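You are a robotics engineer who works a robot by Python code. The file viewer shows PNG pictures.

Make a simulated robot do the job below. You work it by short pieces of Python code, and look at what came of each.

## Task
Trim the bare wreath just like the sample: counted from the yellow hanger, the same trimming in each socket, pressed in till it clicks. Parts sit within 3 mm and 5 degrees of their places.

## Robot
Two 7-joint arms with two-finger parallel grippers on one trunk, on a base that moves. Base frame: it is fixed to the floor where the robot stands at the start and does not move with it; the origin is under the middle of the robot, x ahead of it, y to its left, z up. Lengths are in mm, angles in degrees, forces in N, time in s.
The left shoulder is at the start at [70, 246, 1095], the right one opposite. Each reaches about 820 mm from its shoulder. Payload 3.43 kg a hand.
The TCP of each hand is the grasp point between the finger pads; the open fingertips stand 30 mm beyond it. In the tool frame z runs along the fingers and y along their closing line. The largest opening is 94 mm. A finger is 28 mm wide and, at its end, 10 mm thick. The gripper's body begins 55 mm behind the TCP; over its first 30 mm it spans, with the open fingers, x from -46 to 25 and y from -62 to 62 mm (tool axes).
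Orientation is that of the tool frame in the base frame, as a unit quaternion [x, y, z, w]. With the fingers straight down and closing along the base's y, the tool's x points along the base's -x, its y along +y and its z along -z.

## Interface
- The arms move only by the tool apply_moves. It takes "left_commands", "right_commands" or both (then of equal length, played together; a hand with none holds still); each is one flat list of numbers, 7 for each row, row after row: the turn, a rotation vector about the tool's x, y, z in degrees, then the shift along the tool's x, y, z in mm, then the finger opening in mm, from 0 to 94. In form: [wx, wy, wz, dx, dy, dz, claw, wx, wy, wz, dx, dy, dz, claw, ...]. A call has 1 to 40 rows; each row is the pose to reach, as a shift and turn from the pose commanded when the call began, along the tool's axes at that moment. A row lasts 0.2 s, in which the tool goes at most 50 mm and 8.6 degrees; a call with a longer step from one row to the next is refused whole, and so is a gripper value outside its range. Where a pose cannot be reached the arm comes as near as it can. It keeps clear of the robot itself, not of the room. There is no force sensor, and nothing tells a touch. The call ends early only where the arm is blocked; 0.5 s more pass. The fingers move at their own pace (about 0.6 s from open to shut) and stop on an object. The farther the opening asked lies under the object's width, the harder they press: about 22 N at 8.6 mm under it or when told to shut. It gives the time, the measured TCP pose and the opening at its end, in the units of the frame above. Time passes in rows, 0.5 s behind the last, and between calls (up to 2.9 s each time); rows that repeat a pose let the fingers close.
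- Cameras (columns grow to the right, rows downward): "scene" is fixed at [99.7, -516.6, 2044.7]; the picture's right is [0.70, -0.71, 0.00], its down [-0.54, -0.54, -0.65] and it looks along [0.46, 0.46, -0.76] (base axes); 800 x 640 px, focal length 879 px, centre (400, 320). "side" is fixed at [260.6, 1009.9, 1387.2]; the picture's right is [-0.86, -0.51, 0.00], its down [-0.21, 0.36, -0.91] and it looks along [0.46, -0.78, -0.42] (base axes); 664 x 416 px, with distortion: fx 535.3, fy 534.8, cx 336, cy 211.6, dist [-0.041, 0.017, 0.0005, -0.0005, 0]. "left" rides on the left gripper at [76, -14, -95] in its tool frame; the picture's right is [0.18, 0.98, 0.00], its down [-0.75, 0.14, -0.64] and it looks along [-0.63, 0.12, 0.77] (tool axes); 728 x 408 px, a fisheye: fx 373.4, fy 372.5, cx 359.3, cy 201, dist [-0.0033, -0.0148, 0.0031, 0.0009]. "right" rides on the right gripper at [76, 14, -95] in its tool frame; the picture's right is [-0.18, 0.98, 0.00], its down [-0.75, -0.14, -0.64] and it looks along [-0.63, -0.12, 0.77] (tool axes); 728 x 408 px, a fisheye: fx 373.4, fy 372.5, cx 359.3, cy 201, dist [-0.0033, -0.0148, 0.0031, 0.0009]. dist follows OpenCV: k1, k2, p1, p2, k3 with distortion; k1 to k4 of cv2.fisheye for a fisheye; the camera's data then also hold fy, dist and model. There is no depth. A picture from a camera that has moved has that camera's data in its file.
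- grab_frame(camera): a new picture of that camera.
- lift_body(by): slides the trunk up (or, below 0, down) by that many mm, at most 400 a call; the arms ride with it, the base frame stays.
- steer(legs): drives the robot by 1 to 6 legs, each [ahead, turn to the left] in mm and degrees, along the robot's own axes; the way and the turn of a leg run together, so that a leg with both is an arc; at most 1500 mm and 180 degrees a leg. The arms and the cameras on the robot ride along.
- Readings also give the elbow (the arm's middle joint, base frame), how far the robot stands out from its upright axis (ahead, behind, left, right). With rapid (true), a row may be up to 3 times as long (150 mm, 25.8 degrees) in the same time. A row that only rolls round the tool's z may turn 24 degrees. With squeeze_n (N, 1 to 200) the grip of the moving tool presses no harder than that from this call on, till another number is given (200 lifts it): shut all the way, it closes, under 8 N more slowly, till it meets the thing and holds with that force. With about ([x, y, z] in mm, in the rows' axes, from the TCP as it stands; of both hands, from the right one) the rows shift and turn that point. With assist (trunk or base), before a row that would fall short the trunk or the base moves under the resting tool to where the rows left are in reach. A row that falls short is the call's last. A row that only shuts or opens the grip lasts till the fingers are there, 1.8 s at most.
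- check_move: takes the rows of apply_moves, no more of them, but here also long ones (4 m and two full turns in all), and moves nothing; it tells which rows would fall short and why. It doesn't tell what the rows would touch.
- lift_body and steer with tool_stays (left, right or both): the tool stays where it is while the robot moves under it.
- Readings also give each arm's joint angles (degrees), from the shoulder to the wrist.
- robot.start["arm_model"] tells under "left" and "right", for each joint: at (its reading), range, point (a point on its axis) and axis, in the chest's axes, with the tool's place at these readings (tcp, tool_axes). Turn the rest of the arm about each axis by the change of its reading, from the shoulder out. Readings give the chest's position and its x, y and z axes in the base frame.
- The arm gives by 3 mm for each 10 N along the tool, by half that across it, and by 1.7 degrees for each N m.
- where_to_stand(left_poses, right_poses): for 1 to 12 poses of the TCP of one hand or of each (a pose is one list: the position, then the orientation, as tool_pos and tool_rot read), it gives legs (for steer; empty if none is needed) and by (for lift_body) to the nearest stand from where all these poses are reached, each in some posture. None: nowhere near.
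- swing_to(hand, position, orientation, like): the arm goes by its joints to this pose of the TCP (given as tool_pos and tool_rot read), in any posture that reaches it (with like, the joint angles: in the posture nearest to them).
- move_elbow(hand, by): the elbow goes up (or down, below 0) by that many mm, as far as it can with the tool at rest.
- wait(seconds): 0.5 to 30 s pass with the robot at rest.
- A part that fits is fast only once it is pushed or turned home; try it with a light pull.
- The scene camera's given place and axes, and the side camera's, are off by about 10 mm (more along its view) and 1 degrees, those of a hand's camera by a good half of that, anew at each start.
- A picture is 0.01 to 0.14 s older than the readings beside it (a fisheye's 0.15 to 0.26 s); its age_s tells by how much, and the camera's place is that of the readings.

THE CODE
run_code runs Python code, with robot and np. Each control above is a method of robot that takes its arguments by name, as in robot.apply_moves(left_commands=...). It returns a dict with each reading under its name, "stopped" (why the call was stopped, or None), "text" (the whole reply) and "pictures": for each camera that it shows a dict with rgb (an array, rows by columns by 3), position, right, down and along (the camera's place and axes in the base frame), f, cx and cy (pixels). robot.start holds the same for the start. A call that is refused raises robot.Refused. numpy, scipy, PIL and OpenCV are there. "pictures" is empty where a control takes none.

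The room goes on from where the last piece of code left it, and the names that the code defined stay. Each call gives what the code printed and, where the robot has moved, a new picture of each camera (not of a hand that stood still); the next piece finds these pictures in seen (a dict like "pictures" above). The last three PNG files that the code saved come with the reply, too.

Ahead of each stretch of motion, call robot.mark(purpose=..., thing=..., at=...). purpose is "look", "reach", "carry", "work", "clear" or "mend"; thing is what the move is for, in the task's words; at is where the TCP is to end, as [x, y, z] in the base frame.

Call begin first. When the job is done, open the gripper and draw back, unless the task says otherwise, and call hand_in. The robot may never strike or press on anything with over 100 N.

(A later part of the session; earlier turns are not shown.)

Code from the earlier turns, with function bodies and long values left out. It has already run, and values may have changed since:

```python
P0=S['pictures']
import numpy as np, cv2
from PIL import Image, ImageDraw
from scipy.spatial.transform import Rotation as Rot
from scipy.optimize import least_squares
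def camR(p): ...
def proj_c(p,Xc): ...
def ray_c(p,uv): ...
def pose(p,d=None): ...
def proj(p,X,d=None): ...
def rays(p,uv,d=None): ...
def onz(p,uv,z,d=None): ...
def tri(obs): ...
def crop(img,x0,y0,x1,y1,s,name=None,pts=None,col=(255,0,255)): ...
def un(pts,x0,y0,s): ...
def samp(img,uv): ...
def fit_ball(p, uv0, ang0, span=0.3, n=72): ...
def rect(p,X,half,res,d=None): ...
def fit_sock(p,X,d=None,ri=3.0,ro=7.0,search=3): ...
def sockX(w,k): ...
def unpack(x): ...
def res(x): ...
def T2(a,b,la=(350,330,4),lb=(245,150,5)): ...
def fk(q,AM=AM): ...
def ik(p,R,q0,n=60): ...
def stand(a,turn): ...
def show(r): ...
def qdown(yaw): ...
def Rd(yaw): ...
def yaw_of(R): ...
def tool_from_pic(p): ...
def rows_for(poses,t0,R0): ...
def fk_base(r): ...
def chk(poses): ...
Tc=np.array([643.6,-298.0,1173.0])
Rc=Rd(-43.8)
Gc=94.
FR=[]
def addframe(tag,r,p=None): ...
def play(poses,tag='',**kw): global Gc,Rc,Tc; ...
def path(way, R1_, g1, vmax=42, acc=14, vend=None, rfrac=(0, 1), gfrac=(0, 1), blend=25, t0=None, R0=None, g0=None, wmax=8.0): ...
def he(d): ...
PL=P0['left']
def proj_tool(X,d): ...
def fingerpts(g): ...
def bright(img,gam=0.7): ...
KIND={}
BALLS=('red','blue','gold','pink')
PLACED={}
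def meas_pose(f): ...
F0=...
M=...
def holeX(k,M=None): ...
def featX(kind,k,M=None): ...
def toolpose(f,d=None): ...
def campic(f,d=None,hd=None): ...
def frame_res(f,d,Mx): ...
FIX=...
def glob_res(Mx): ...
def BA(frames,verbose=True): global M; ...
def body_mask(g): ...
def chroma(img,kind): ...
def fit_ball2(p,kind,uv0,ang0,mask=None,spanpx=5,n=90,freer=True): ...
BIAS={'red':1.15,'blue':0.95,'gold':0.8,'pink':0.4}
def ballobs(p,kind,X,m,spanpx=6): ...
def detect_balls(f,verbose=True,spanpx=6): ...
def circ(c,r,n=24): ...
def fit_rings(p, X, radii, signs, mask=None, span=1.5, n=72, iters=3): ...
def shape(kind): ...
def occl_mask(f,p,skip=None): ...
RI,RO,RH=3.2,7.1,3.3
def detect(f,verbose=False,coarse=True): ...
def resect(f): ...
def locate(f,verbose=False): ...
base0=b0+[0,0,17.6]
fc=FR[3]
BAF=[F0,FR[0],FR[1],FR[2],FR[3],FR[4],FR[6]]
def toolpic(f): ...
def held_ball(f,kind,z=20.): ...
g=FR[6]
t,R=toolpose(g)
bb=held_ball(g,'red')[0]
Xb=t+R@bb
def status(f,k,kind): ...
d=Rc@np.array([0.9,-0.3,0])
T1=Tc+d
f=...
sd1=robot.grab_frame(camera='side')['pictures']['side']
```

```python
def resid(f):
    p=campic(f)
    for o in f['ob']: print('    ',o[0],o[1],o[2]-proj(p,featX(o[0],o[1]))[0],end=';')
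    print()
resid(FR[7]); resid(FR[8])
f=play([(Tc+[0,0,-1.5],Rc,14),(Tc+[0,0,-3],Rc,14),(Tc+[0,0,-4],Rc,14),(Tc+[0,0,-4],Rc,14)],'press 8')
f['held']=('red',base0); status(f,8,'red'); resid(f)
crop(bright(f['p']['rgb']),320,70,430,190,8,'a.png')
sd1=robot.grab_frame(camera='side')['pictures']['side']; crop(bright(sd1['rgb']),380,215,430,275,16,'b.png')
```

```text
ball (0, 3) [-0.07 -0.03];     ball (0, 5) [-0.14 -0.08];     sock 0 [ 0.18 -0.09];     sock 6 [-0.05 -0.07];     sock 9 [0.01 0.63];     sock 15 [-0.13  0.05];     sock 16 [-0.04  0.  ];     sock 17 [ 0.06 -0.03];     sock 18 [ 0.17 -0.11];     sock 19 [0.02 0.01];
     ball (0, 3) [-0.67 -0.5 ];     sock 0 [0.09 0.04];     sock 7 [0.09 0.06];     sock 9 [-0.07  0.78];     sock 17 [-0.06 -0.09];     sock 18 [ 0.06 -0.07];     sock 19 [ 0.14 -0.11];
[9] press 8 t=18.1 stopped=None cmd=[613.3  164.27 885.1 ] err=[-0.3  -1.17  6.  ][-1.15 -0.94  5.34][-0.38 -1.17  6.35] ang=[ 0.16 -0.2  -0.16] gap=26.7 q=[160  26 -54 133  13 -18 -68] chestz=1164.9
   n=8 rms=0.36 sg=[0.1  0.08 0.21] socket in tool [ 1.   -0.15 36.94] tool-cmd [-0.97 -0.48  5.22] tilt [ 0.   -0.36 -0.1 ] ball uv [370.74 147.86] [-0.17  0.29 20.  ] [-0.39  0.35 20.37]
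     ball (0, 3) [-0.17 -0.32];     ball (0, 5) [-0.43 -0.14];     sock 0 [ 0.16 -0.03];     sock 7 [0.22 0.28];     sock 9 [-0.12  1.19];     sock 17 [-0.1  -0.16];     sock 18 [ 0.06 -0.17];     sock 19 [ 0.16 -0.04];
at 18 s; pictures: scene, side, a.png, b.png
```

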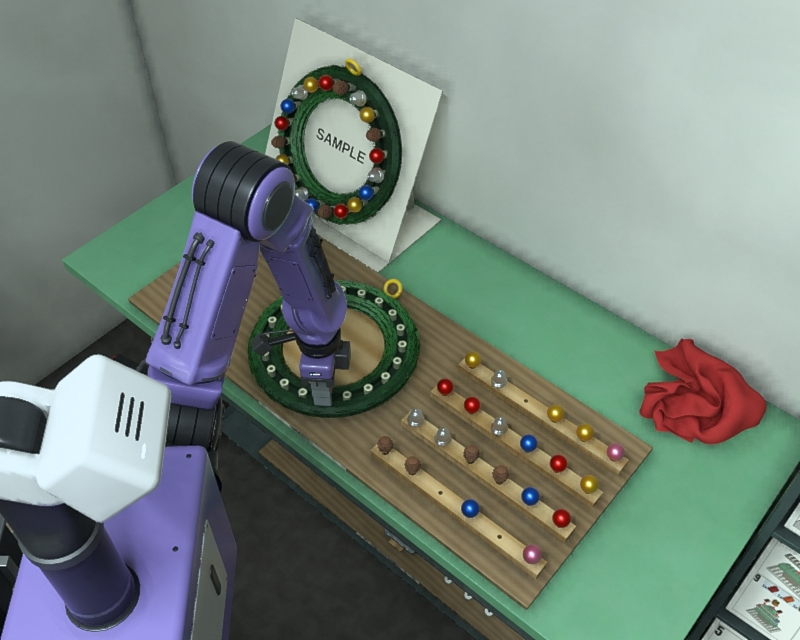

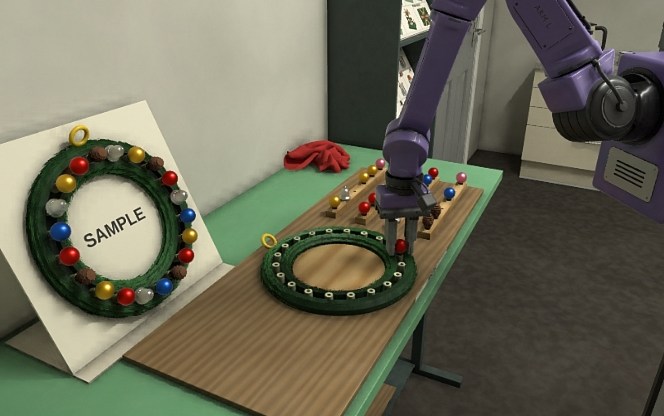

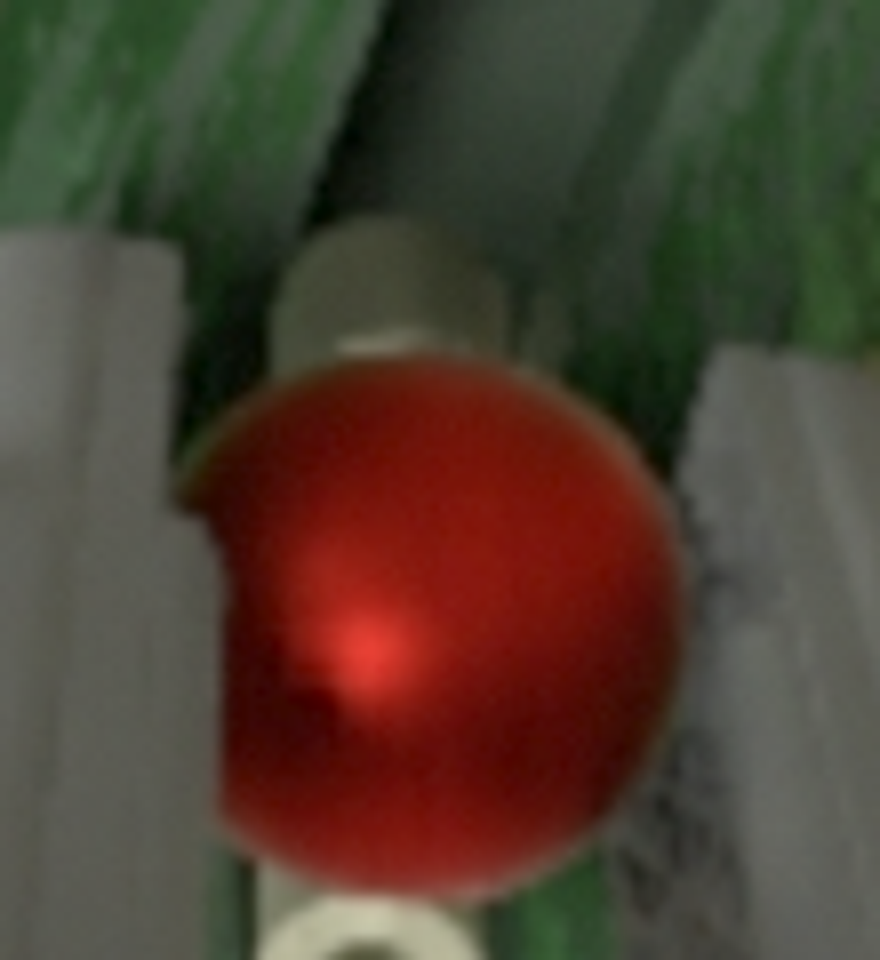

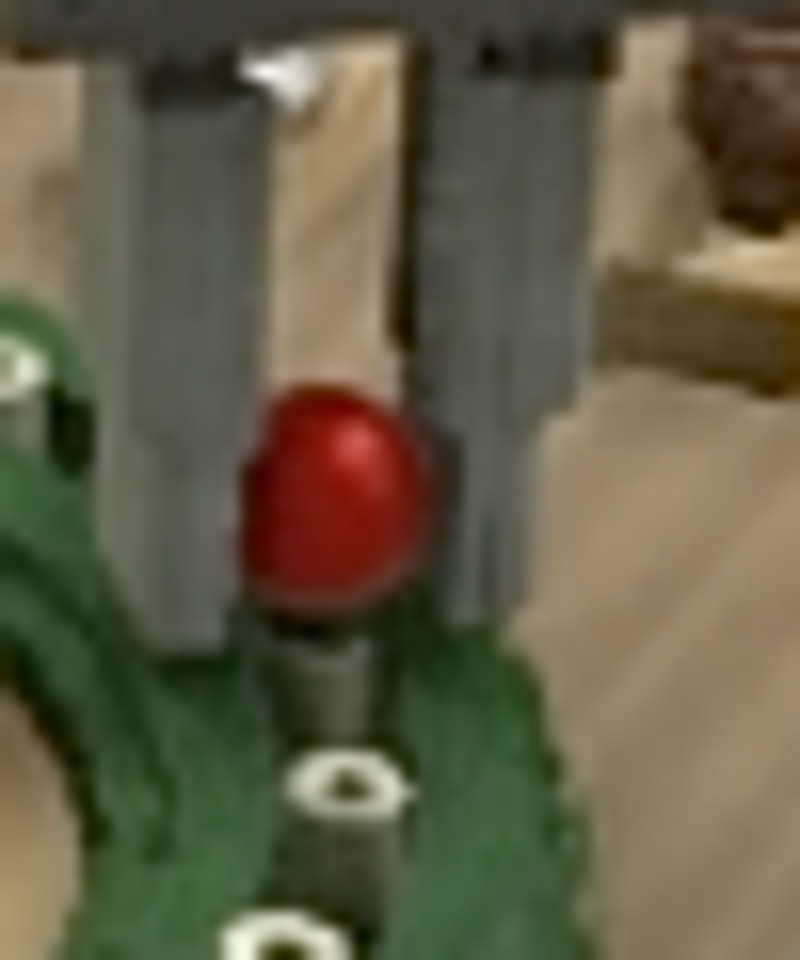

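```python
f=play([(Tc+[0,0,3],Rc,14),(Tc+[0,0,6],Rc,14),(Tc+[0,0,7],Rc,14),(Tc+[0,0,7],Rc,14)],'pull 8')
f['held']=('red',base0); status(f,8,'red'); resid(f)
for i in(8,9,10):
    print(i,[ (o[1],o[2]) for o in FR[i]['ob'] if o[0]=='sock' and o[1] in(9,7,18)])
```

```text
[10] pull 8 t=19.0 stopped=None cmd=[613.3  164.27 892.1 ] err=[ 0.   -1.27 -0.6 ][-0.82 -0.98 -1.24][ 0.61 -0.39  0.22] ang=[-0.05 -0.1  -0.05] gap=26.7 q=[161  25 -55 133  13 -18 -68] chestz=1164.8
   n=8 rms=0.44 sg=[0.11 0.09 0.26] socket in tool [ 1.15 -0.24 36.83] tool-cmd [-0.76 -0.5  -1.89] tilt [-0.07 -0.29 -0.08] ball uv [370.87 147.88] [-0.17  0.35 20.  ] [-0.31  0.38 20.23]
     ball (0, 3) [-0.19 -0.33];     ball (0, 5) [-0.44 -0.15];     sock 0 [ 0.25 -0.03];     sock 7 [0.29 0.47];     sock 9 [-0.15  1.51];     sock 17 [-0.13 -0.17];     sock 18 [ 0.08 -0.12];     sock 19 [ 0.15 -0.08];
8 [(7, array([365.52, 192.37])), (9, array([402.83,  48.69])), (18, array([692.3 , 201.57]))]
9 [(7, array([365.55, 192.35])), (9, array([402.83,  48.71])), (18, array([691.98, 200.96]))]
10 [(7, array([365.49, 192.43])), (9, array([402.76,  48.71])), (18, array([692.37, 201.41]))]
at 19 s; pictures: scene, side
```

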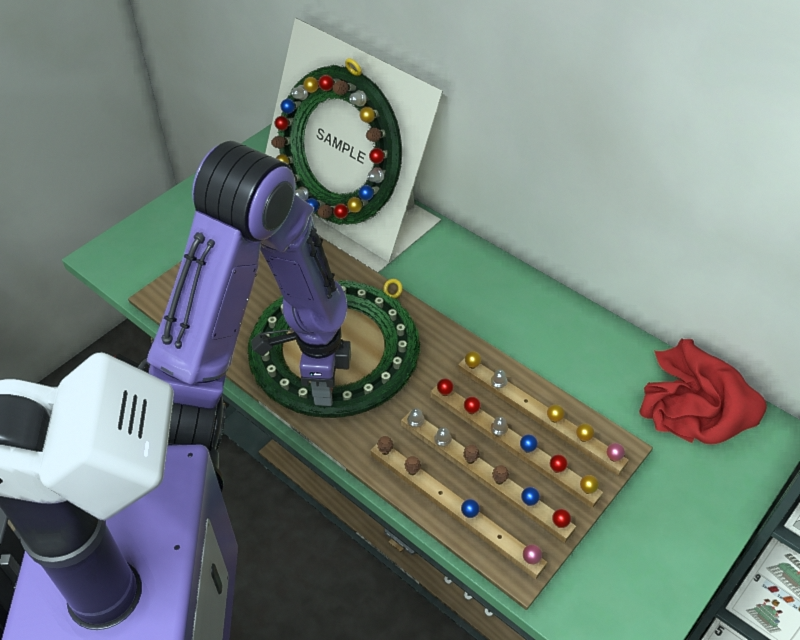

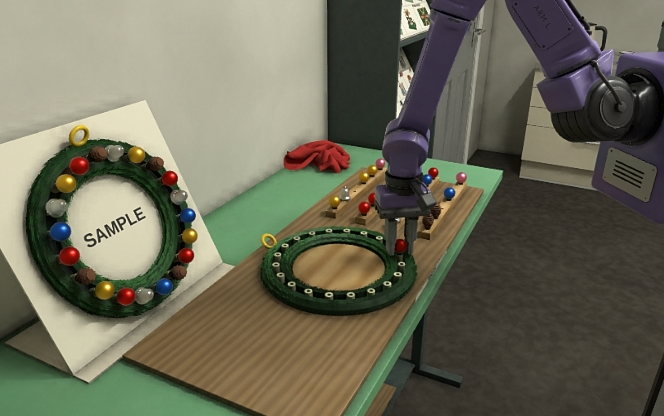

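```python
f=play([(Tc+[0,0,1.2],Rc,14),(Tc+[0,0,1.2],Rc,14)],'pull more 8')
f['held']=('red',base0); status(f,8,'red'); resid(f)
print([ (o[1],o[2]) for o in f['ob'] if o[0]=='sock' and o[1] in(9,7,18)])
```

```text
[11] pull more 8 t=19.6 stopped=None cmd=[613.3  164.27 893.3 ] err=[ 0.5  -0.97 -1.3 ][-1.44 -0.57 -2.51][ 0.14  0.17 -0.36] ang=[-0.1   0.05 -0.16] gap=26.7 q=[161  25 -55 133  13 -18 -68] chestz=1164.9
   n=7 rms=0.50 sg=[0.13 0.11 0.27] socket in tool [ 0.53 -0.03 37.43] tool-cmd [-1.29 -0.15 -2.49] tilt [-0.07 -0.24 -0.18] ball uv [370.83 147.97] [-0.21  0.34 20.  ] [-0.6   0.44 20.63]
     ball (0, 3) [-1.14 -1.34];     sock 0 [0.1  0.04];     sock 7 [-0.05  0.19];     sock 9 [0.07 0.46];     sock 17 [-0.07 -0.2 ];     sock 18 [ 0.03 -0.14];     sock 19 [ 0.11 -0.08];
[(7, array([365.42, 192.44])), (9, array([402.78,  48.73])), (18, array([692.  , 201.21]))]
at 20 s; pictures: scene, side
```

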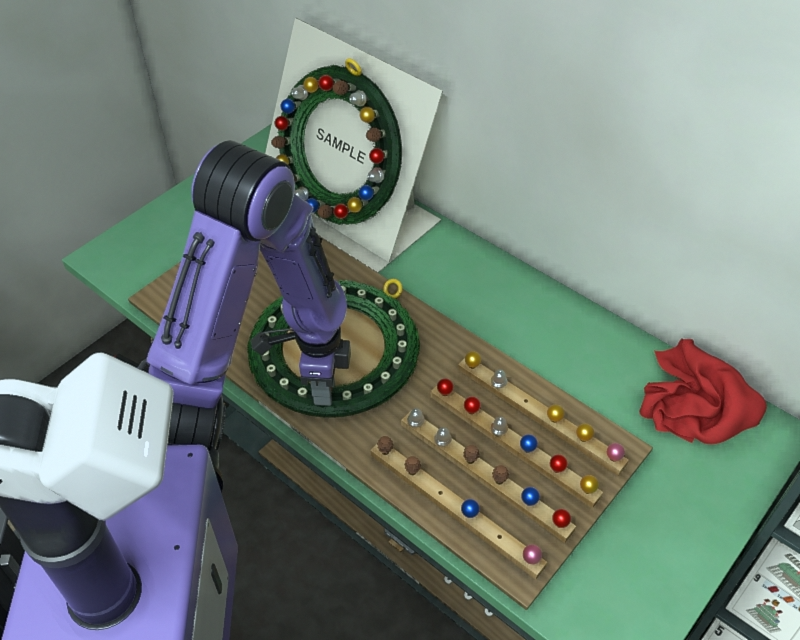

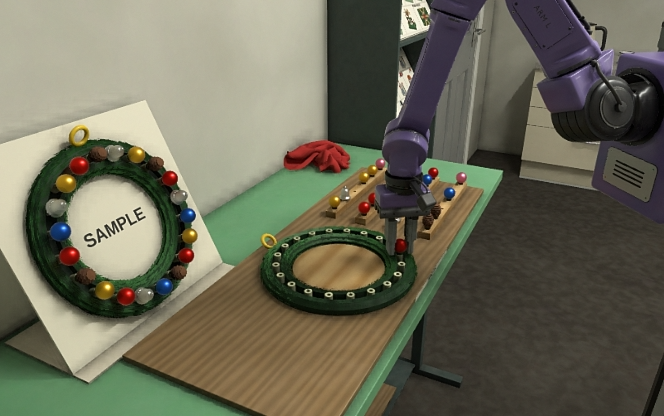

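```python
def axis_overlay(p,base,hs,rs,half=24,s=None,d=None):
    c=proj(p,base+[0,0,18],d)[0]; rp=half*p['f']/np.linalg.norm(base-p['position']); s=s or 300/rp
    pts_=[base+[0,0,h] for h in range(0,41,5)]
    v=base-p['position']; v[2]=0; v/=np.linalg.norm(v); n=np.array([-v[1],v[0],0])
    for h in range(0,41,5):
        for r in(10,15): pts_+=[base+[0,0,h]+n*r,base+[0,0,h]-n*r]
    return crop(bright(p['rgb'],0.8),c[0]-rp*1.2,c[1]-rp*1.2,c[0]+rp*1.2,c[1]+rp*1.2,s*0.8,None,proj(p,np.array(pts_),d)).resize((560,560))
ims=[axis_overlay(campic(FR[2]),holeX(k),0,0) for k in[(2,2),(1,3),(1,2)]]+[axis_overlay(campic(FR[4]),holeX(k),0,0) for k in[(1,1),(2,2)]]+[axis_overlay(P0['side'],holeX((1,0)),0,0,d=M['side'])]
W=Image.new('RGB',(1680,1120))
for i,im in enumerate(ims): W.paste(im,(560*(i%3),560*(i//3)))
W.save('a.png')
```

```text
at 20 s; pictures: a.png
```

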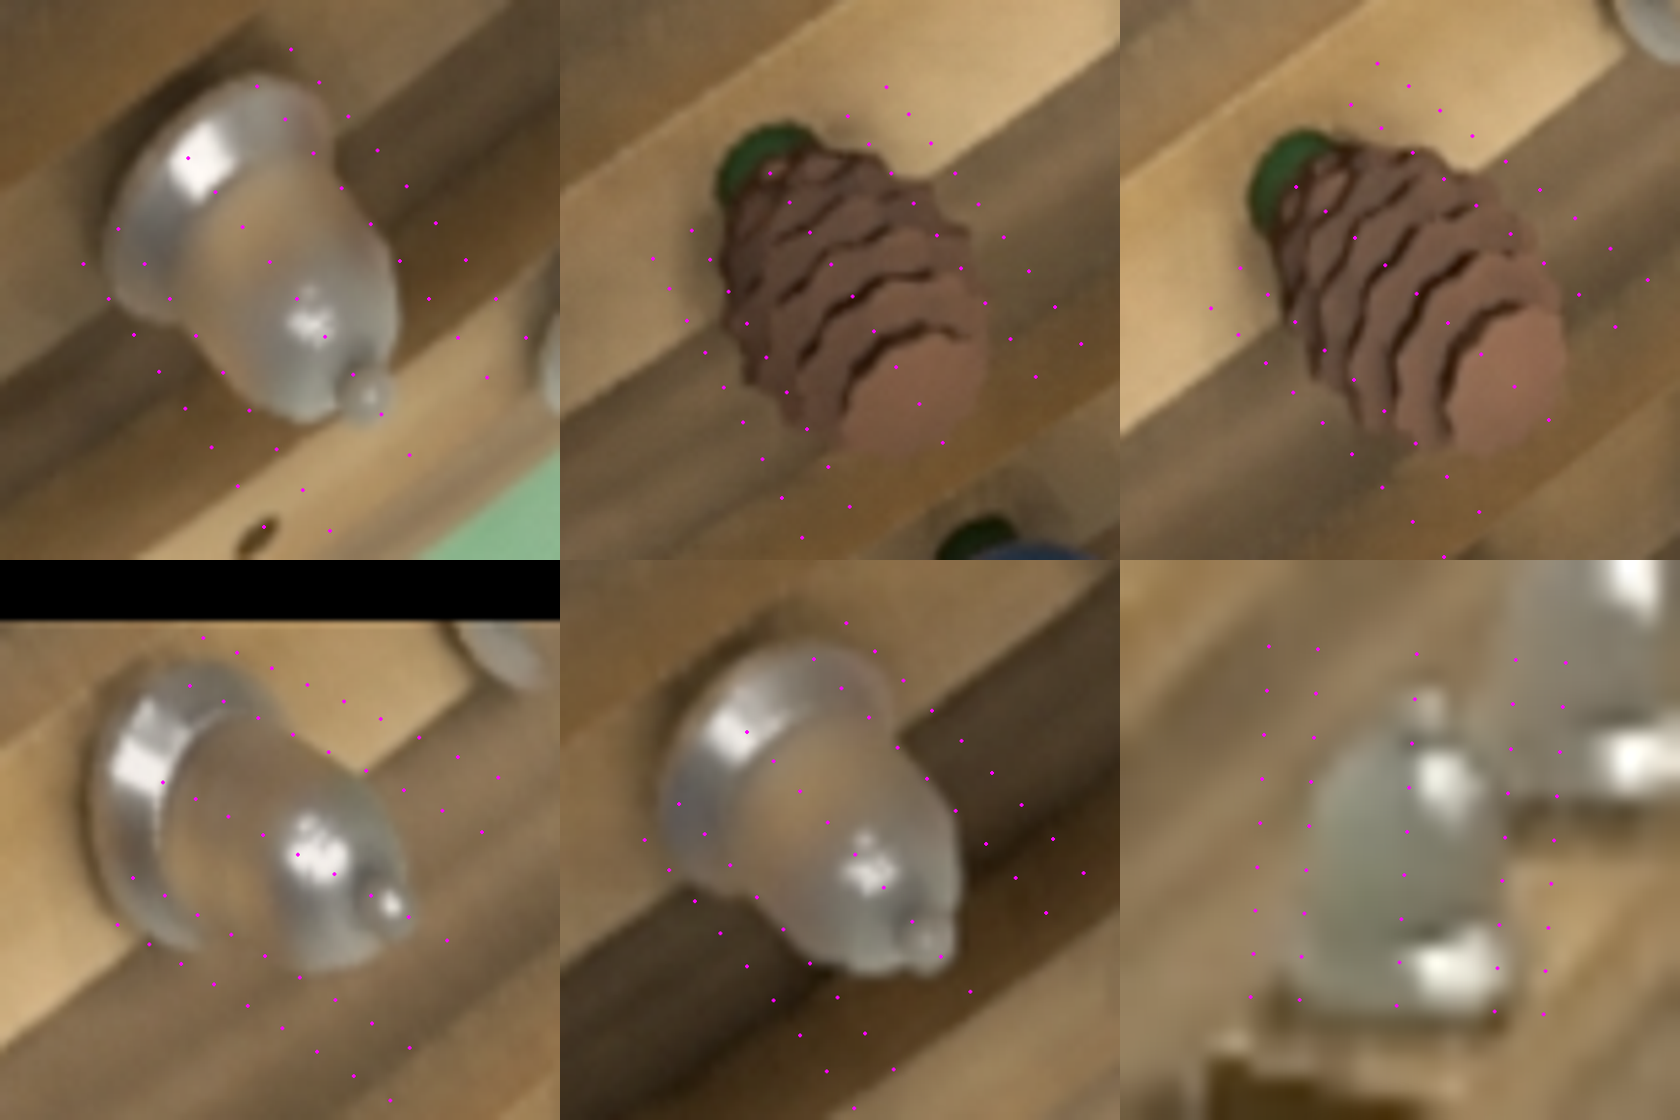

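```python
f=FR[6]; p=campic(f)
for k in(9,15,16,17,18,19,0):
    out=[]
    for c in range(3):
        q=dict(p); q['rgb']=np.repeat(p['rgb'][...,c:c+1],3,2); o=fit_rings(q,sockX(M['w'],k),[RI,RO],[1,-1],None,1.2); out.append(proj(p,o[0])[0])
    print(k,out[1],'R-G',out[0]-out[1],'B-G',out[2]-out[1])
crop(bright(FR[10]['p']['rgb']),70,300,170,390,10,'a.png',proj(campic(FR[10]),[featX('ball',(0,3)),featX('ball',(0,5))]))
crop(bright(FR[10]['p']['rgb']),600,130,728,300,7,'b.png',proj(campic(FR[10]),np.concatenate([circ(sockX(M['w'],k),7.1) for k in(17,18,19,0)])))
```

```text
9 [400.16  37.45] R-G [0.01 0.01] B-G [0.01 0.01]
15 [702.52  50.61] R-G [ 0.01 -0.  ] B-G [ 0.01 -0.  ]
16 [705.82  98.22] R-G [0. 0.] B-G [0.   0.01]
17 [696.07 143.56] R-G [-0.01  0.  ] B-G [-0.01  0.01]
18 [675.91 184.12] R-G [ 0.   -0.01] B-G [ 0.   -0.01]
19 [647.37 218.84] R-G [ 0. -0.] B-G [0. 0.]
0 [612.93 246.26] R-G [-0. -0.] B-G [ 0.   -0.01]
at 20 s; pictures: a.png, b.png
```

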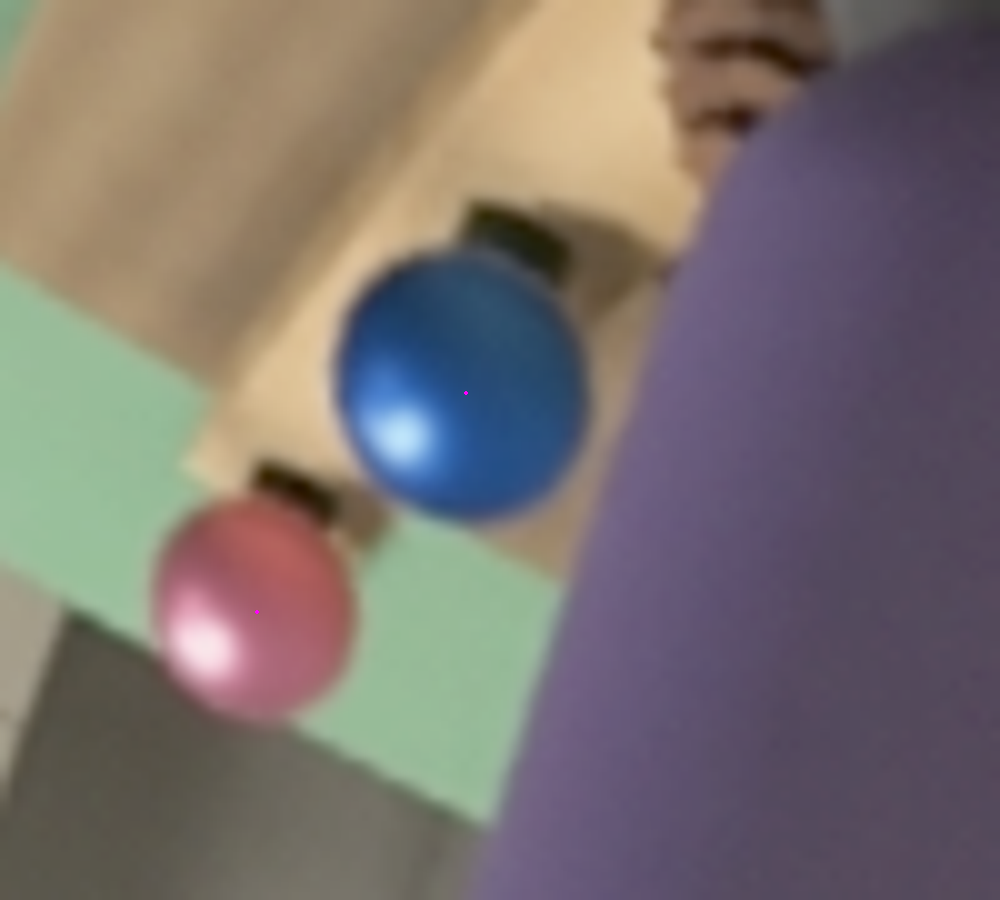

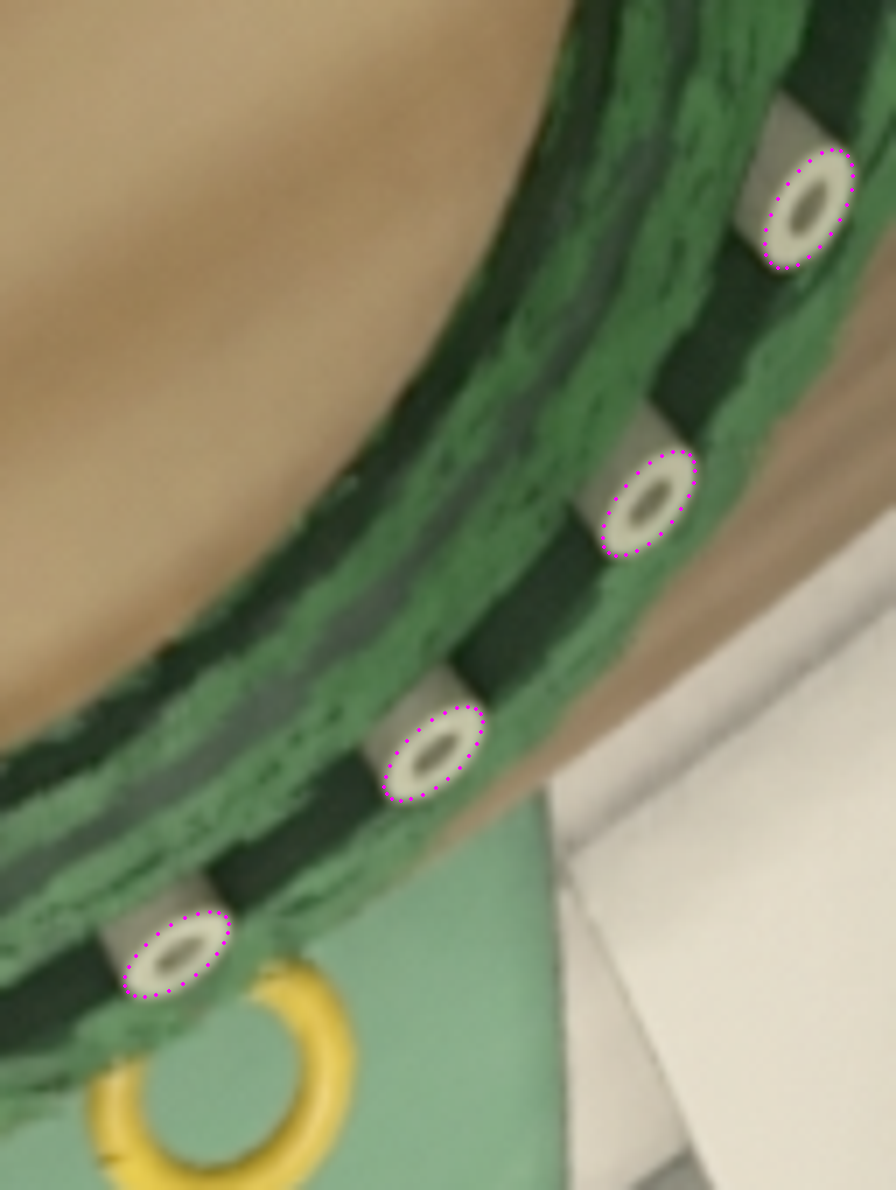

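```python
def wreath_shift(verbose=True):
    out=[]
    for c in('scene','side'):
        p=robot.grab_frame(camera=c)['pictures'][c]; dd=[]
        for o in FIX:
            if o[1]==c and o[2]=='sock' and o[3] not in PLACED:
                X0=onz(P0[c],o[4],M['w'][2],M[c])[0]; u,q=fit_sock(p,X0,M[c]); u0,q0=fit_sock(P0[c],X0,M[c])
                if q>q0-0.04: dd.append(np.r_[o[3],(onz(p,u,M['w'][2],M[c])-onz(p,u0,M['w'][2],M[c]))[0][:2]])
        dd=np.array(dd)
        if len(dd): print(c,len(dd),'median shift',np.median(dd[:,1:],0),'sd',dd[:,1:].std(0))
wreath_shift()
def osig(o):
    r=np.hypot(o[2][0]-359,o[2][1]-201)/360
    return {'sock':0.12,'hole':0.15,'ball':0.22,'pball':0.3}[o[0]]*(1+0.8*r*r)
def frame_res(f,d,Mx):
    t,R=toolpose(f,d); Rh,th=he(Mx['he']); Rw=R@Rh; tw=t+R@th; r=[]
    if f['ob']:
        X=np.array([featX(o[0],o[1],Mx) for o in f['ob']]); Xc=(X-tw)@Rw; p=dict(PL)
        if 'intr' in Mx: a=Mx['intr']; p.update(f=PL['f']+a[0],fy=PL['fy']+a[0]+a[1],cx=PL['cx']+a[2],cy=PL['cy']+a[3])
        r=list(((proj_c(p,Xc)-np.array([o[2] for o in f['ob']]))/np.array([osig(o) for o in f['ob']])[:,None]).ravel())
        r+=[(np.arcsin(Mx['z'][2]/np.linalg.norm(xc))-o[3])*373/0.25 for o,xc in zip(f['ob'],Xc) if o[3] is not None]
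    return r+list(d/(np.array([.65,.65,.65,.09,.09,.09])*f.get('loose',1)))
gr0=glob_res
def glob_res(Mx): return (list(Mx['intr']/[3,1,3,3]) if 'intr' in Mx else [])+gr0(Mx)
BAF=[F0,FR[0],FR[1],FR[2],FR[3],FR[4],FR[6],FR[7],FR[8],FR[10]]
BA(BAF); Mk={k:v.copy() for k,v in M.items()}
for i in(4,6,7,10): resid(FR[i])
M['intr']=np.zeros(4); BA(BAF); print(M['intr'])
M=Mk; BA(BAF,False)
```

```text
scene 13 median shift [0.59 0.11] sd [0.24 0.16]
side 16 median shift [ 0.4  -0.77] sd [0.54 0.81]
he [-5.58  5.93 -9.24 -0.29  0.39  0.02] +- [0.22 0.55 1.52 0.05 0.07 0.07]
w [704.21 240.96 853.54 119.94   3.95] +- [0.76 0.59 1.48 0.18 0.08]
grid [611.34  19.51   3.89  74.96  56.  ] +- [0.7  0.57 0.08 0.13 0.09]
z [863.65 845.56  13.65] +- [1.48 1.5  0.04]
tip [13.23 30.01  0.7 ] +- [0.21 0.69 0.35]
tipres [-0.47 -0.19 -0.73 -0.67  0.31 -0.58  0.48  0.58  0.57  0.13 -0.3   0.78] off max 0.2562377756549221
  start 27 rms 0.1 d [-0.36 -0.75 -0.31  0.05 -0.    0.05] tool-cmd 
  after steer 8 rms 0.06 d [-0.28 -0.01  0.63  0.04 -0.03  0.03] tool-cmd [-0.42  0.05  0.49]
  hover1 9 rms 0.06 d [ 0.59 -0.53  0.44  0.08  0.02  0.03] tool-cmd [-0.66 -0.04 -0.07]
  at ball 5 rms 0.04 d [ 0.14  0.42 -0.02 -0.04  0.09  0.02] tool-cmd [-0.47 -0.19 -0.02]
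  closed 4 rms 0.02 d [ 0.16  0.42 -0.21 -0.    0.05  0.01] tool-cmd [-0.43 -0.32 -0.37]
  lifted 6 rms 0.12 d [ 1.19 -0.11 -2.09  0.04 -0.04  0.09] tool-cmd [ 0.83 -0.12 -2.95]
  over 8 settled 11 rms 0.09 d [ 0.57 -0.98  0.01  0.03  0.01  0.07] tool-cmd [-1.75  0.18  0.39]
  enter 8 10 rms 0.1 d [-0.09 -0.11  1.38  0.02 -0.01  0.02] tool-cmd [-0.85 -0.48  1.07]
  seat 8 7 rms 0.14 d [-0.12  0.41 -0.18 -0.07  0.02 -0.08] tool-cmd [-0.71 -0.77  1.52]
  pull 8 8 rms 0.2 d [-0.44  0.19 -0.86 -0.02 -0.07 -0.12] tool-cmd [-0.65 -0.78 -1.55]
     ball (0, 3) [0.07 0.29];     ball (2, 1) [-0.21 -0.15];     ball (2, 3) [0.51 0.36];     ball (3, 3) [-0.03 -0.11];     hole (0, 4) [-0.07 -0.12];     hole (3, 2) [-0.05 -0.02];
     ball (0, 5) [-0.27  0.26];     sock 0 [ 0.17 -0.08];     sock 6 [-0.18 -0.04];     sock 8 [-0.01 -0.07];     sock 9 [0.1  0.12];     sock 14 [-0.07  0.18];     sock 15 [-0.06  0.02];     sock 16 [-0.01 -0.  ];     sock 17 [0.04 0.02];     sock 18 [ 0.14 -0.1 ];     sock 19 [0.03 0.03];
     ball (0, 3) [-0.03  0.12];     ball (0, 5) [-0.27  0.04];     sock 0 [ 0.15 -0.  ];     sock 6 [-0.16 -0.15];     sock 9 [0.1  0.17];     sock 15 [-0.12 -0.  ];     sock 16 [-0.05 -0.03];     sock 17 [ 0.05 -0.02];     sock 18 [ 0.15 -0.08];     sock 19 [-0.    0.07];
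     ball (0, 3) [-0.75 -0.37];     ball (0, 5) [-1.14 -0.25];     sock 0 [ 0.15 -0.02];     sock 7 [-0.01 -0.01];     sock 9 [0.   0.39];     sock 17 [-0.02 -0.19];     sock 18 [ 0.11 -0.13];     sock 19 [ 0.11 -0.07];
he [-5.56  6.47 -9.17 -0.09  0.37  0.06] +- [0.39 0.6  1.53 0.11 0.14 0.07]
w [704.53 240.68 853.54 119.88   3.85] +- [0.78 0.72 1.5  0.18 0.08]
grid [611.81  19.59   3.83  74.9   55.97] +- [0.75 0.71 0.09 0.13 0.09]
z [863.22 845.13  13.67] +- [1.53 1.54 0.04]
tip [13.22 30.02  0.7 ] +- [0.22 0.69 0.35]
tipres [-0.45 -0.15 -0.77 -0.73  0.37 -0.55  0.47  0.6   0.52  0.08 -0.26  0.81] off max 0.27420769220929053
  start 27 rms 0.1 d [ 0.18 -0.91  0.29  0.02  0.02 -0.02] tool-cmd 
  after steer 8 rms 0.06 d [-0.11 -0.2   0.6   0.02 -0.04  0.03] tool-cmd [-0.25 -0.14  0.46]
  hover1 9 rms 0.06 d [ 0.62 -0.47  0.2   0.09  0.02  0.06] tool-cmd [-0.63  0.03 -0.31]
  at ball 5 rms 0.03 d [ 0.08  0.67 -0.4  -0.01  0.08  0.05] tool-cmd [-0.53  0.06 -0.41]
  closed 4 rms 0.03 d [ 0.08  0.67 -0.48 -0.    0.05  0.05] tool-cmd [-0.51 -0.07 -0.64]
  lifted 6 rms 0.12 d [ 1.2   0.05 -2.33  0.03 -0.04  0.13] tool-cmd [ 0.84  0.04 -3.18]
  over 8 settled 11 rms 0.05 d [ 0.58 -1.05  0.08  0.02 -0.01  0.05] tool-cmd [-1.75  0.11  0.47]
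  enter 8 10 rms 0.06 d [-0.13 -0.14  1.54  0.02 -0.   -0.  ] tool-cmd [-0.89 -0.51  1.23]
  seat 8 7 rms 0.07 d [-0.17  0.39 -0.07 -0.04  0.03 -0.08] tool-cmd [-0.76 -0.79  1.63]
  pull 8 8 rms 0.12 d [-0.53  0.2  -0.71 -0.01 -0.07 -0.14] tool-cmd [-0.73 -0.78 -1.4 ]
[ 0.76 -0.94 -0.28 -0.52]
at 20 s; pictures: none, as the robot has not moved
```

```python
def pshift(a,b,box):
    x0,y0,x1,y1=box; A=a[y0:y1,x0:x1].astype(np.float32).mean(2); Bm=b[y0:y1,x0:x1].astype(np.float32).mean(2)
    try:
        cc,Wm=cv2.findTransformECC(A,Bm,np.eye(2,3,dtype=np.float32),cv2.MOTION_TRANSLATION,(3,60,1e-5),None,3); return Wm[:,2]
    except cv2.error: return np.array([np.nan,np.nan])
boxes={'rack balls':(75,315,135,380),'sock9':(375,20,430,75),'far socks':(640,170,715,255),'hanger':(610,265,655,310),'board/table edge':(150,60,260,160),'disc':(470,60,640,200),'held ball':(355,115,410,185)}
for i in(8,10,11):
    print(FR[i]['tag'],{k:np.round(pshift(FR[9]['p']['rgb'],FR[i]['p']['rgb'],b),2).tolist() for k,b in boxes.items()})
p=campic(FR[9]); print('px per mm of rise',{k:(proj(p,X-[0,0,1])-proj(p,X))[0] for k,X in dict(ball=featX('ball',(0,3)),s9=sockX(M['w'],9),s18=sockX(M['w'],18)).items()})
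```

```text
seat 8 {'rack balls': [-0.0, -0.3499999940395355], 'sock9': [0.0, -0.0], 'far socks': [0.30000001192092896, 0.5899999737739563], 'hanger': [0.18000000715255737, 0.6000000238418579], 'board/table edge': [0.25999999046325684, -0.30000001192092896], 'disc': [0.07000000029802322, 0.4099999964237213], 'held ball': [-0.029999999329447746, -0.029999999329447746]}
pull 8 {'rack balls': [-0.10999999940395355, -0.38999998569488525], 'sock9': [-0.07000000029802322, -0.0], 'far socks': [0.38999998569488525, 0.4099999964237213], 'hanger': [0.25, 0.5], 'board/table edge': [0.10000000149011612, -0.46000000834465027], 'disc': [0.03999999910593033, 0.2800000011920929], 'held ball': [-0.019999999552965164, -0.019999999552965164]}
pull more 8 {'rack balls': [-0.009999999776482582, -1.1100000143051147], 'sock9': [0.019999999552965164, 0.10999999940395355], 'far socks': [-0.019999999552965164, 0.28999999165534973], 'hanger': [-0.0, 0.27000001072883606], 'board/table edge': [0.2199999988079071, -0.4399999976158142], 'disc': [-0.2199999988079071, -0.3499999940395355], 'held ball': [-0.14000000059604645, 0.18000000715255737]}
px per mm of rise {'ball': array([ 0.31, -0.86]), 's9': array([-0.29, -0.73]), 's18': array([-0.7, -0.9])}
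at 20 s; pictures: none, as the robot has not moved
```

```python
for i in(7,8,10): FR[i]['ob']=[o for o in FR[i]['ob'] if o[0]=='sock']; FR[i]['loose']=1.5
BAF=[F0,FR[0],FR[1],FR[2],FR[3],FR[4],FR[6],FR[7],FR[8]]; BA(BAF)
HP=17.8; POFF={}
fx0=featX
def featX(kind,k,M=None):
    M=M or globals()['M']
    if kind=='pball': return sockX(M['w'],k)+[0,0,HP]+POFF.get(k,np.zeros(3))
    return fx0(kind,k,M)
det0=detect
def detect(f,verbose=False,coarse=True):
    det0(f,verbose,coarse); wh=f.get('where')
    if wh=='rack': f['ob']=[o for o in f['ob'] if o[0] in('ball','hole')]
    if wh=='wreath':
        f['ob']=[o for o in f['ob'] if o[0]=='sock']; p=campic(f)
        for k,kind in f['placed'].items():
            if kind in BALLS and f.get('usep',True):
                o=ballobs(p,kind,featX('pball',k),occl_mask(f,p,skip=k),6)
                if o is None: continue
                if verbose: print('  pball',k,kind,*o[3])
                if o[2]: f['ob'].append(('pball',k,o[0],o[1]))
def tail(pp):  # a last, very short row lets the arm settle before the picture
    a,b=pp[-2],pp[-1]; d=b[0]-a[0]; L=np.linalg.norm(d)
    return pp[:-1]+[(b[0]-d/L*min(0.6,0.3*L),b[1],b[2]),b,b]
YAW={k:((3.95-18*k-90+86.1)%180)-86.1 for k in range(20)}; print({k:round(v) for k,v in YAW.items()})
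GZ={'ball':37.8,'bell':42.0,'cone':40.0}   # collar's underside in the tool frame
YC=0.33; ERR_R=np.array([-0.5,-0.1,-0.1]); ERR_W=np.array([-1.0,-0.3,0.5]); OPEN=42
def pickX(rk):
    X=holeX(rk)
    if KIND[rk] in BALLS: X[:2]=featX('ball',rk)[:2]
    return X
def pick_cmd(rk,R,err): return pickX(rk)-R@np.array([0,YC,GZ[shape(KIND[rk])]])-err
def leave_and_reach(k,kind,rk,k2,relax=2.0):
    robot.mark(purpose='clear',thing=f'{kind} in socket {k}',at=list((Tc+[0,0,40]).round(1)))
    T=Tc-[0,0,relax]
    play([(T,Rc,Gc),(T,Rc,OPEN)],'open'); PLACED[k]=kind
    R=Rd(YAW[k2]); tgt=pick_cmd(rk,R,ERR_R)
    robot.mark(purpose='reach',thing=f'{KIND[rk]} in the rack, for socket {k2}',at=list(tgt.round(1)))
    f=play(tail(path([np.r_[Tc[:2],950],np.r_[tgt[:2],950],tgt+[0,0,18]],R,OPEN,rfrac=(0.2,0.85),blend=20)),f'over rack {rk}')
    return rack_status(f,rk)
def rack_status(f,rk,verbose=False):
    f['where']='rack'; f['loose']=1.3; n,rms,sg=locate(f,verbose); t,R=toolpose(f); f['inhand']=R.T@(pickX(rk)-t)
    print(f"   n={n} rms={rms:.2f} sg={sg[:3]} base in tool {f['inhand']} tool-cmd {t-f['Tc']} tilt {np.degrees(Rot.from_matrix(R@f['Rc'].T).as_rotvec())}")
    return f
def over_rack(f,rk,name='a.png'):
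    X=pickX(rk); sh=shape(KIND[rk])
    P={'bell':[(5,13.5),(24,10),(36,3)],'cone':[(21,12),(35,7.5)],'ball':[(17.9,0.1)]}[sh]
    return crop(bright(f['p']['rgb']),300,60,450,210,6,name,proj(campic(f),np.concatenate([circ(X+[0,0,h],r) for h,r in P])))
f=leave_and_reach(8,'red',(1,0),17); over_rack(f,(1,0)); resid(f)
```

```text
he [-5.52  6.06 -9.16 -0.24  0.37  0.01] +- [0.25 0.55 1.52 0.06 0.08 0.08]
w [704.12 241.11 853.33 119.99   3.9 ] +- [0.85 0.7  1.52 0.21 0.09]
grid [611.45  19.66   3.87  74.93  56.04] +- [0.74 0.6  0.09 0.14 0.1 ]
z [863.16 845.06  13.66] +- [1.52 1.54 0.04]
tip [13.22 30.02  0.68] +- [0.21 0.69 0.35]
tipres [-0.47 -0.21 -0.73 -0.65  0.33 -0.56  0.48  0.57  0.54  0.14 -0.31  0.77] off max 0.26721327744065215
  start 27 rms 0.08 d [-0.57 -0.63 -0.4   0.1  -0.04  0.03] tool-cmd 
  after steer 8 rms 0.06 d [-0.2  -0.08  0.58  0.03 -0.03  0.02] tool-cmd [-0.35 -0.02  0.44]
  hover1 9 rms 0.06 d [ 0.59 -0.49  0.24  0.07  0.03  0.02] tool-cmd [-0.66  0.01 -0.27]
  at ball 5 rms 0.03 d [ 0.07  0.46 -0.33 -0.01  0.09 -0.  ] tool-cmd [-0.55 -0.14 -0.33]
  closed 4 rms 0.03 d [ 0.08  0.46 -0.44 -0.01  0.06 -0.  ] tool-cmd [-0.51 -0.28 -0.6 ]
  lifted 6 rms 0.12 d [ 1.19 -0.05 -2.35  0.03 -0.04  0.08] tool-cmd [ 0.82 -0.06 -3.2 ]
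  over 8 settled 11 rms 0.11 d [ 0.32 -0.77 -0.1   0.03 -0.04  0.03] tool-cmd [-2.    0.4   0.28]
  enter 8 8 rms 0.09 d [-0.42  0.18  1.45 -0.02 -0.03 -0.04] tool-cmd [-1.18 -0.19  1.13]
  seat 8 6 rms 0.08 d [-0.48  0.71 -0.11 -0.08  0.02 -0.15] tool-cmd [-1.07 -0.46  1.6 ]
{0: -86, 1: 76, 2: 58, 3: 40, 4: 22, 5: 4, 6: -14, 7: -32, 8: -50, 9: -68, 10: -86, 11: 76, 12: 58, 13: 40, 14: 22, 15: 4, 16: -14, 17: -32, 18: -50, 19: -68}
[12] open t=20.3 stopped=None cmd=[613.3  164.27 891.3 ] err=[-1.7  -0.97  1.5 ][-1.54 -0.14  0.92][-0.55 -0.52  1.71] ang=[-0.1   0.05 -0.16] gap=42.3 q=[161  25 -55 133  13 -18 -68] chestz=1165.0
[13] over rack (1, 0) t=22.7 stopped=None cmd=[686.54  24.53 905.16] err=[-3.14 -2.43  1.14][-3.55 -0.89  0.19][-2.48 -2.42  2.31] ang=[ 0.19 -0.17  0.11] gap=42.3 q=[145  10 -32 120  33 -31 -34] chestz=1166.0
   n=6 rms=0.05 sg=[0.25 0.31 0.52] base in tool [-0.28  1.67 61.67] tool-cmd [-1.6  -1.2   1.56] tilt [ 0.1  -0.14  0.12]
     ball (0, 3) [ 0.07 -0.14];     ball (1, 4) [-0.04  0.03];     ball (1, 5) [ 0.17 -0.01];     ball (2, 5) [-0.22  0.04];     hole (0, 2) [-0.06  0.04];     hole (0, 4) [ 0.07 -0.06];
at 23 s; pictures: scene, left, side, a.png
```

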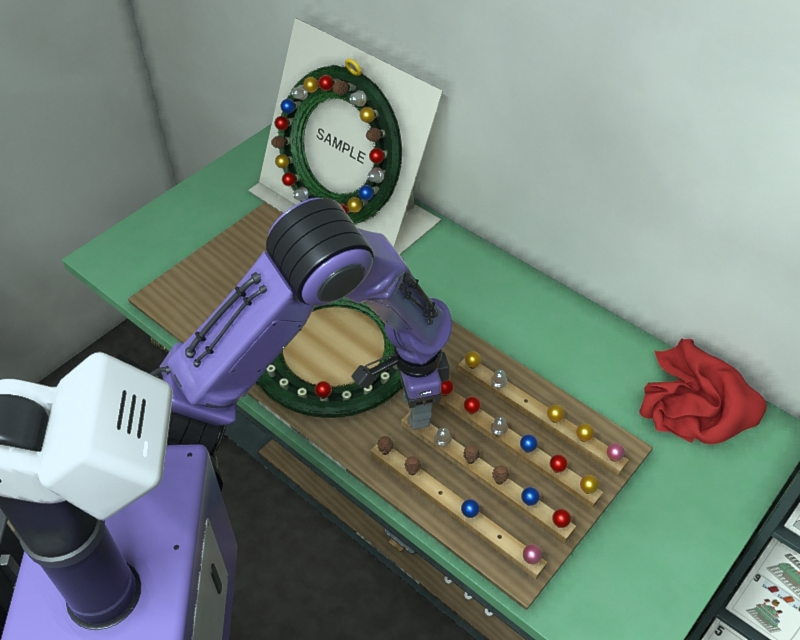

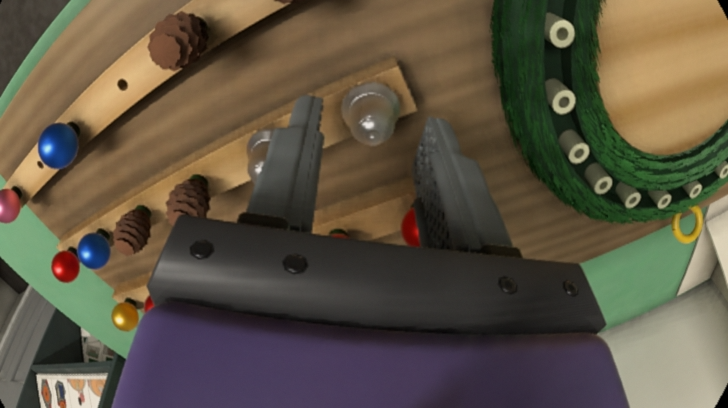

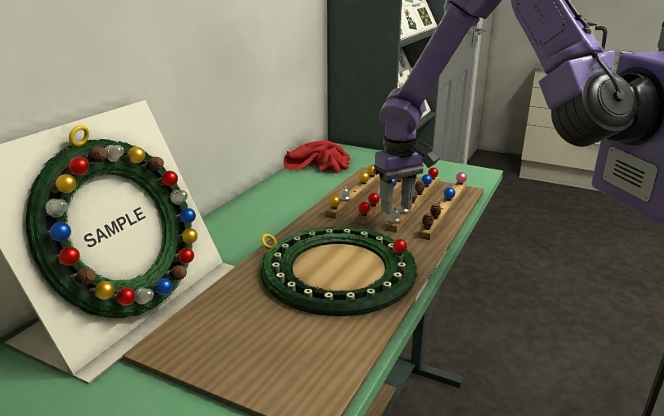

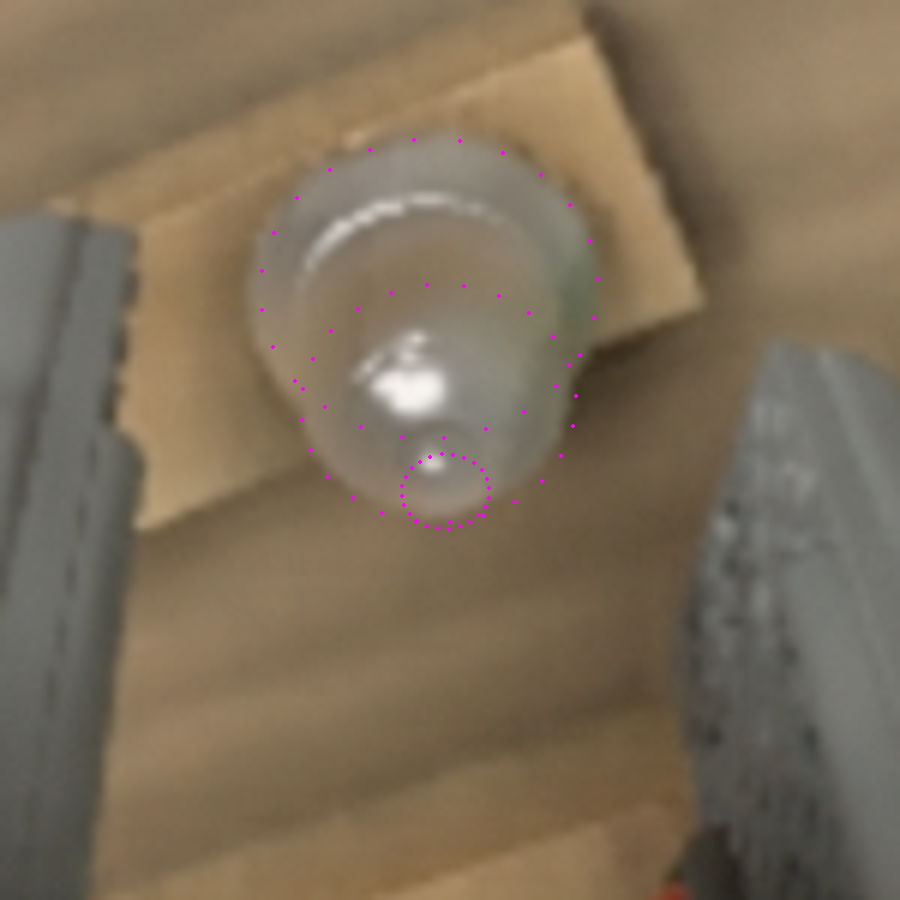

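```python
WSH=np.zeros(3); CUR={'wsh':np.zeros(3)}
sx0=lambda w,k:(lambda a:np.stack([w[0]+w[3]*np.cos(a),w[1]+w[3]*np.sin(a),np.full_like(a,w[2])],-1))(np.radians(w[4]-18*np.asarray(k)))
def sockX(w,k):
    s=CUR['wsh']; return sx0(w+np.array([s[0],s[1],0,0,s[2]]),k)
REF={}
def ring_scene(p,k):
    q=dict(p); R,t=pose(p,M['scene']); q.update(position=t,right=R[:,0],down=R[:,1],along=R[:,2])
    u,qq=fit_sock(q,sx0(M['w'],k)); return u,qq
for k in range(20): REF[k]=ring_scene(P0['scene'],k) if k not in(15,16) else None
def wreath_shift(p=None):
    global WSH
    p=p or robot.grab_frame(camera='scene')['pictures']['scene']; A=[];b=[]
    for k in range(20):
        if REF[k] is None or k in PLACED: continue
        u,q=ring_scene(p,k)
        if q<REF[k][1]-0.025: continue
        d=(onz(p,u,M['w'][2],M['scene'])-onz(p,REF[k][0],M['w'][2],M['scene']))[0]; r=sx0(M['w'],k)-M['w'][:3]
        A+=[[1,0,-r[1]*np.pi/180],[0,1,r[0]*np.pi/180]]; b+=[d[0],d[1]]
    if len(b)>=6:
        A=np.array(A); b=np.array(b); s=least_squares(lambda x:np.r_[(A@x-b)/0.1,(x-WSH)/[.5,.5,.25]],WSH,loss='soft_l1'); WSH=s.x
        print('   wreath shift',WSH,'n',len(b)//2,'rms',round(np.std(A@s.x-b),2))
    else: print('   wreath shift: too few sockets seen')
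    CUR['wsh']=WSH.copy()
fr0=frame_res; gr1=glob_res
def frame_res(f,d,Mx):
    old=CUR['wsh']; CUR['wsh']=f.get('wsh',np.zeros(3))
    try: return fr0(f,d,Mx)
    finally: CUR['wsh']=old
def glob_res(Mx):
    old=CUR['wsh']; CUR['wsh']=np.zeros(3)
    try: return gr1(Mx)
    finally: CUR['wsh']=old
wreath_shift()
f=FR[13]; f['wsh']=WSH.copy(); f['where']=None; print(locate(f)); resid(f); t,R=toolpose(f); print(R.T@(pickX((1,0))-t),t-f['Tc'])
over_rack(f,(1,0))
for f_ in FR:
    if f_['tag'] in('seat 8','press 8','pull 8','pull more 8'): continue
    print(f_['tag'].ljust(16),f_['Tc'],'reading-cmd',meas_pose(f_)[0]-f_['Tc'],'rot',np.degrees(Rot.from_matrix(meas_pose(f_)[1]@f_['Rc'].T).as_rotvec()))
```

```text
wreath shift [-0.03  0.01  0.04] n 5 rms 0.05
(14, np.float64(0.08305620642681609), array([0.08, 0.1 , 0.08, 0.03, 0.06, 0.02]))
     ball (0, 3) [-0.01 -0.21];     ball (1, 4) [-0.16  0.05];     ball (1, 5) [ 0.05 -0.08];     ball (2, 5) [-0.37  0.09];     sock 0 [ 0.04 -0.1 ];     sock 1 [ 0.11 -0.04];     sock 2 [ 0.03 -0.08];     sock 3 [ 0.08 -0.07];     sock 4 [-0.03 -0.03];     sock 5 [-0.06  0.14];     sock 6 [-0.04  0.29];     sock 19 [ 0.06 -0.09];     hole (0, 2) [-0.04  0.02];     hole (0, 4) [ 0.03 -0.2 ];
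[-0.29  1.51 62.11] [-1.59 -1.14  2.01]
after steer      [ 643.6 -298.  1173. ] reading-cmd [-0.14  0.06 -0.14] rot [-0.05 -0.06  0.02]
hover1           [ 628.  -201.5  960. ] reading-cmd [-1.25  0.49 -0.51] rot [ 0.15  0.15 -0.02]
at ball          [ 626.98 -204.14  883.4 ] reading-cmd [-0.61 -0.61 -0.  ] rot [ 0.04 -0.15 -0.04]
closed           [ 626.98 -204.14  883.4 ] reading-cmd [-0.59 -0.74 -0.16] rot [ 0.01 -0.16 -0.02]
lifted           [ 626.98 -204.14  928.4 ] reading-cmd [-0.36 -0.01 -0.85] rot [ 0.04 -0.12 -0.04]
over 8           [612.16 163.44 914.6 ] reading-cmd [-2.42  1.59  0.27] rot [-0.11  0.09 -0.03]
over 8 settled   [612.16 163.44 914.6 ] reading-cmd [-2.32  1.17  0.38] rot [-0.11  0.1  -0.05]
enter 8          [614.11 163.77 899.6 ] reading-cmd [-0.76 -0.37 -0.31] rot [-0.05  0.16  0.02]
open             [613.3  164.27 891.3 ] reading-cmd [-1.4  -0.55  1.31] rot [-0.08  0.08 -0.13]
over rack (1, 0) [686.54  24.53 905.16] reading-cmd [-3.17 -1.81  0.99] rot [ 0.15 -0.17  0.01]
at 23 s; pictures: a.png
```

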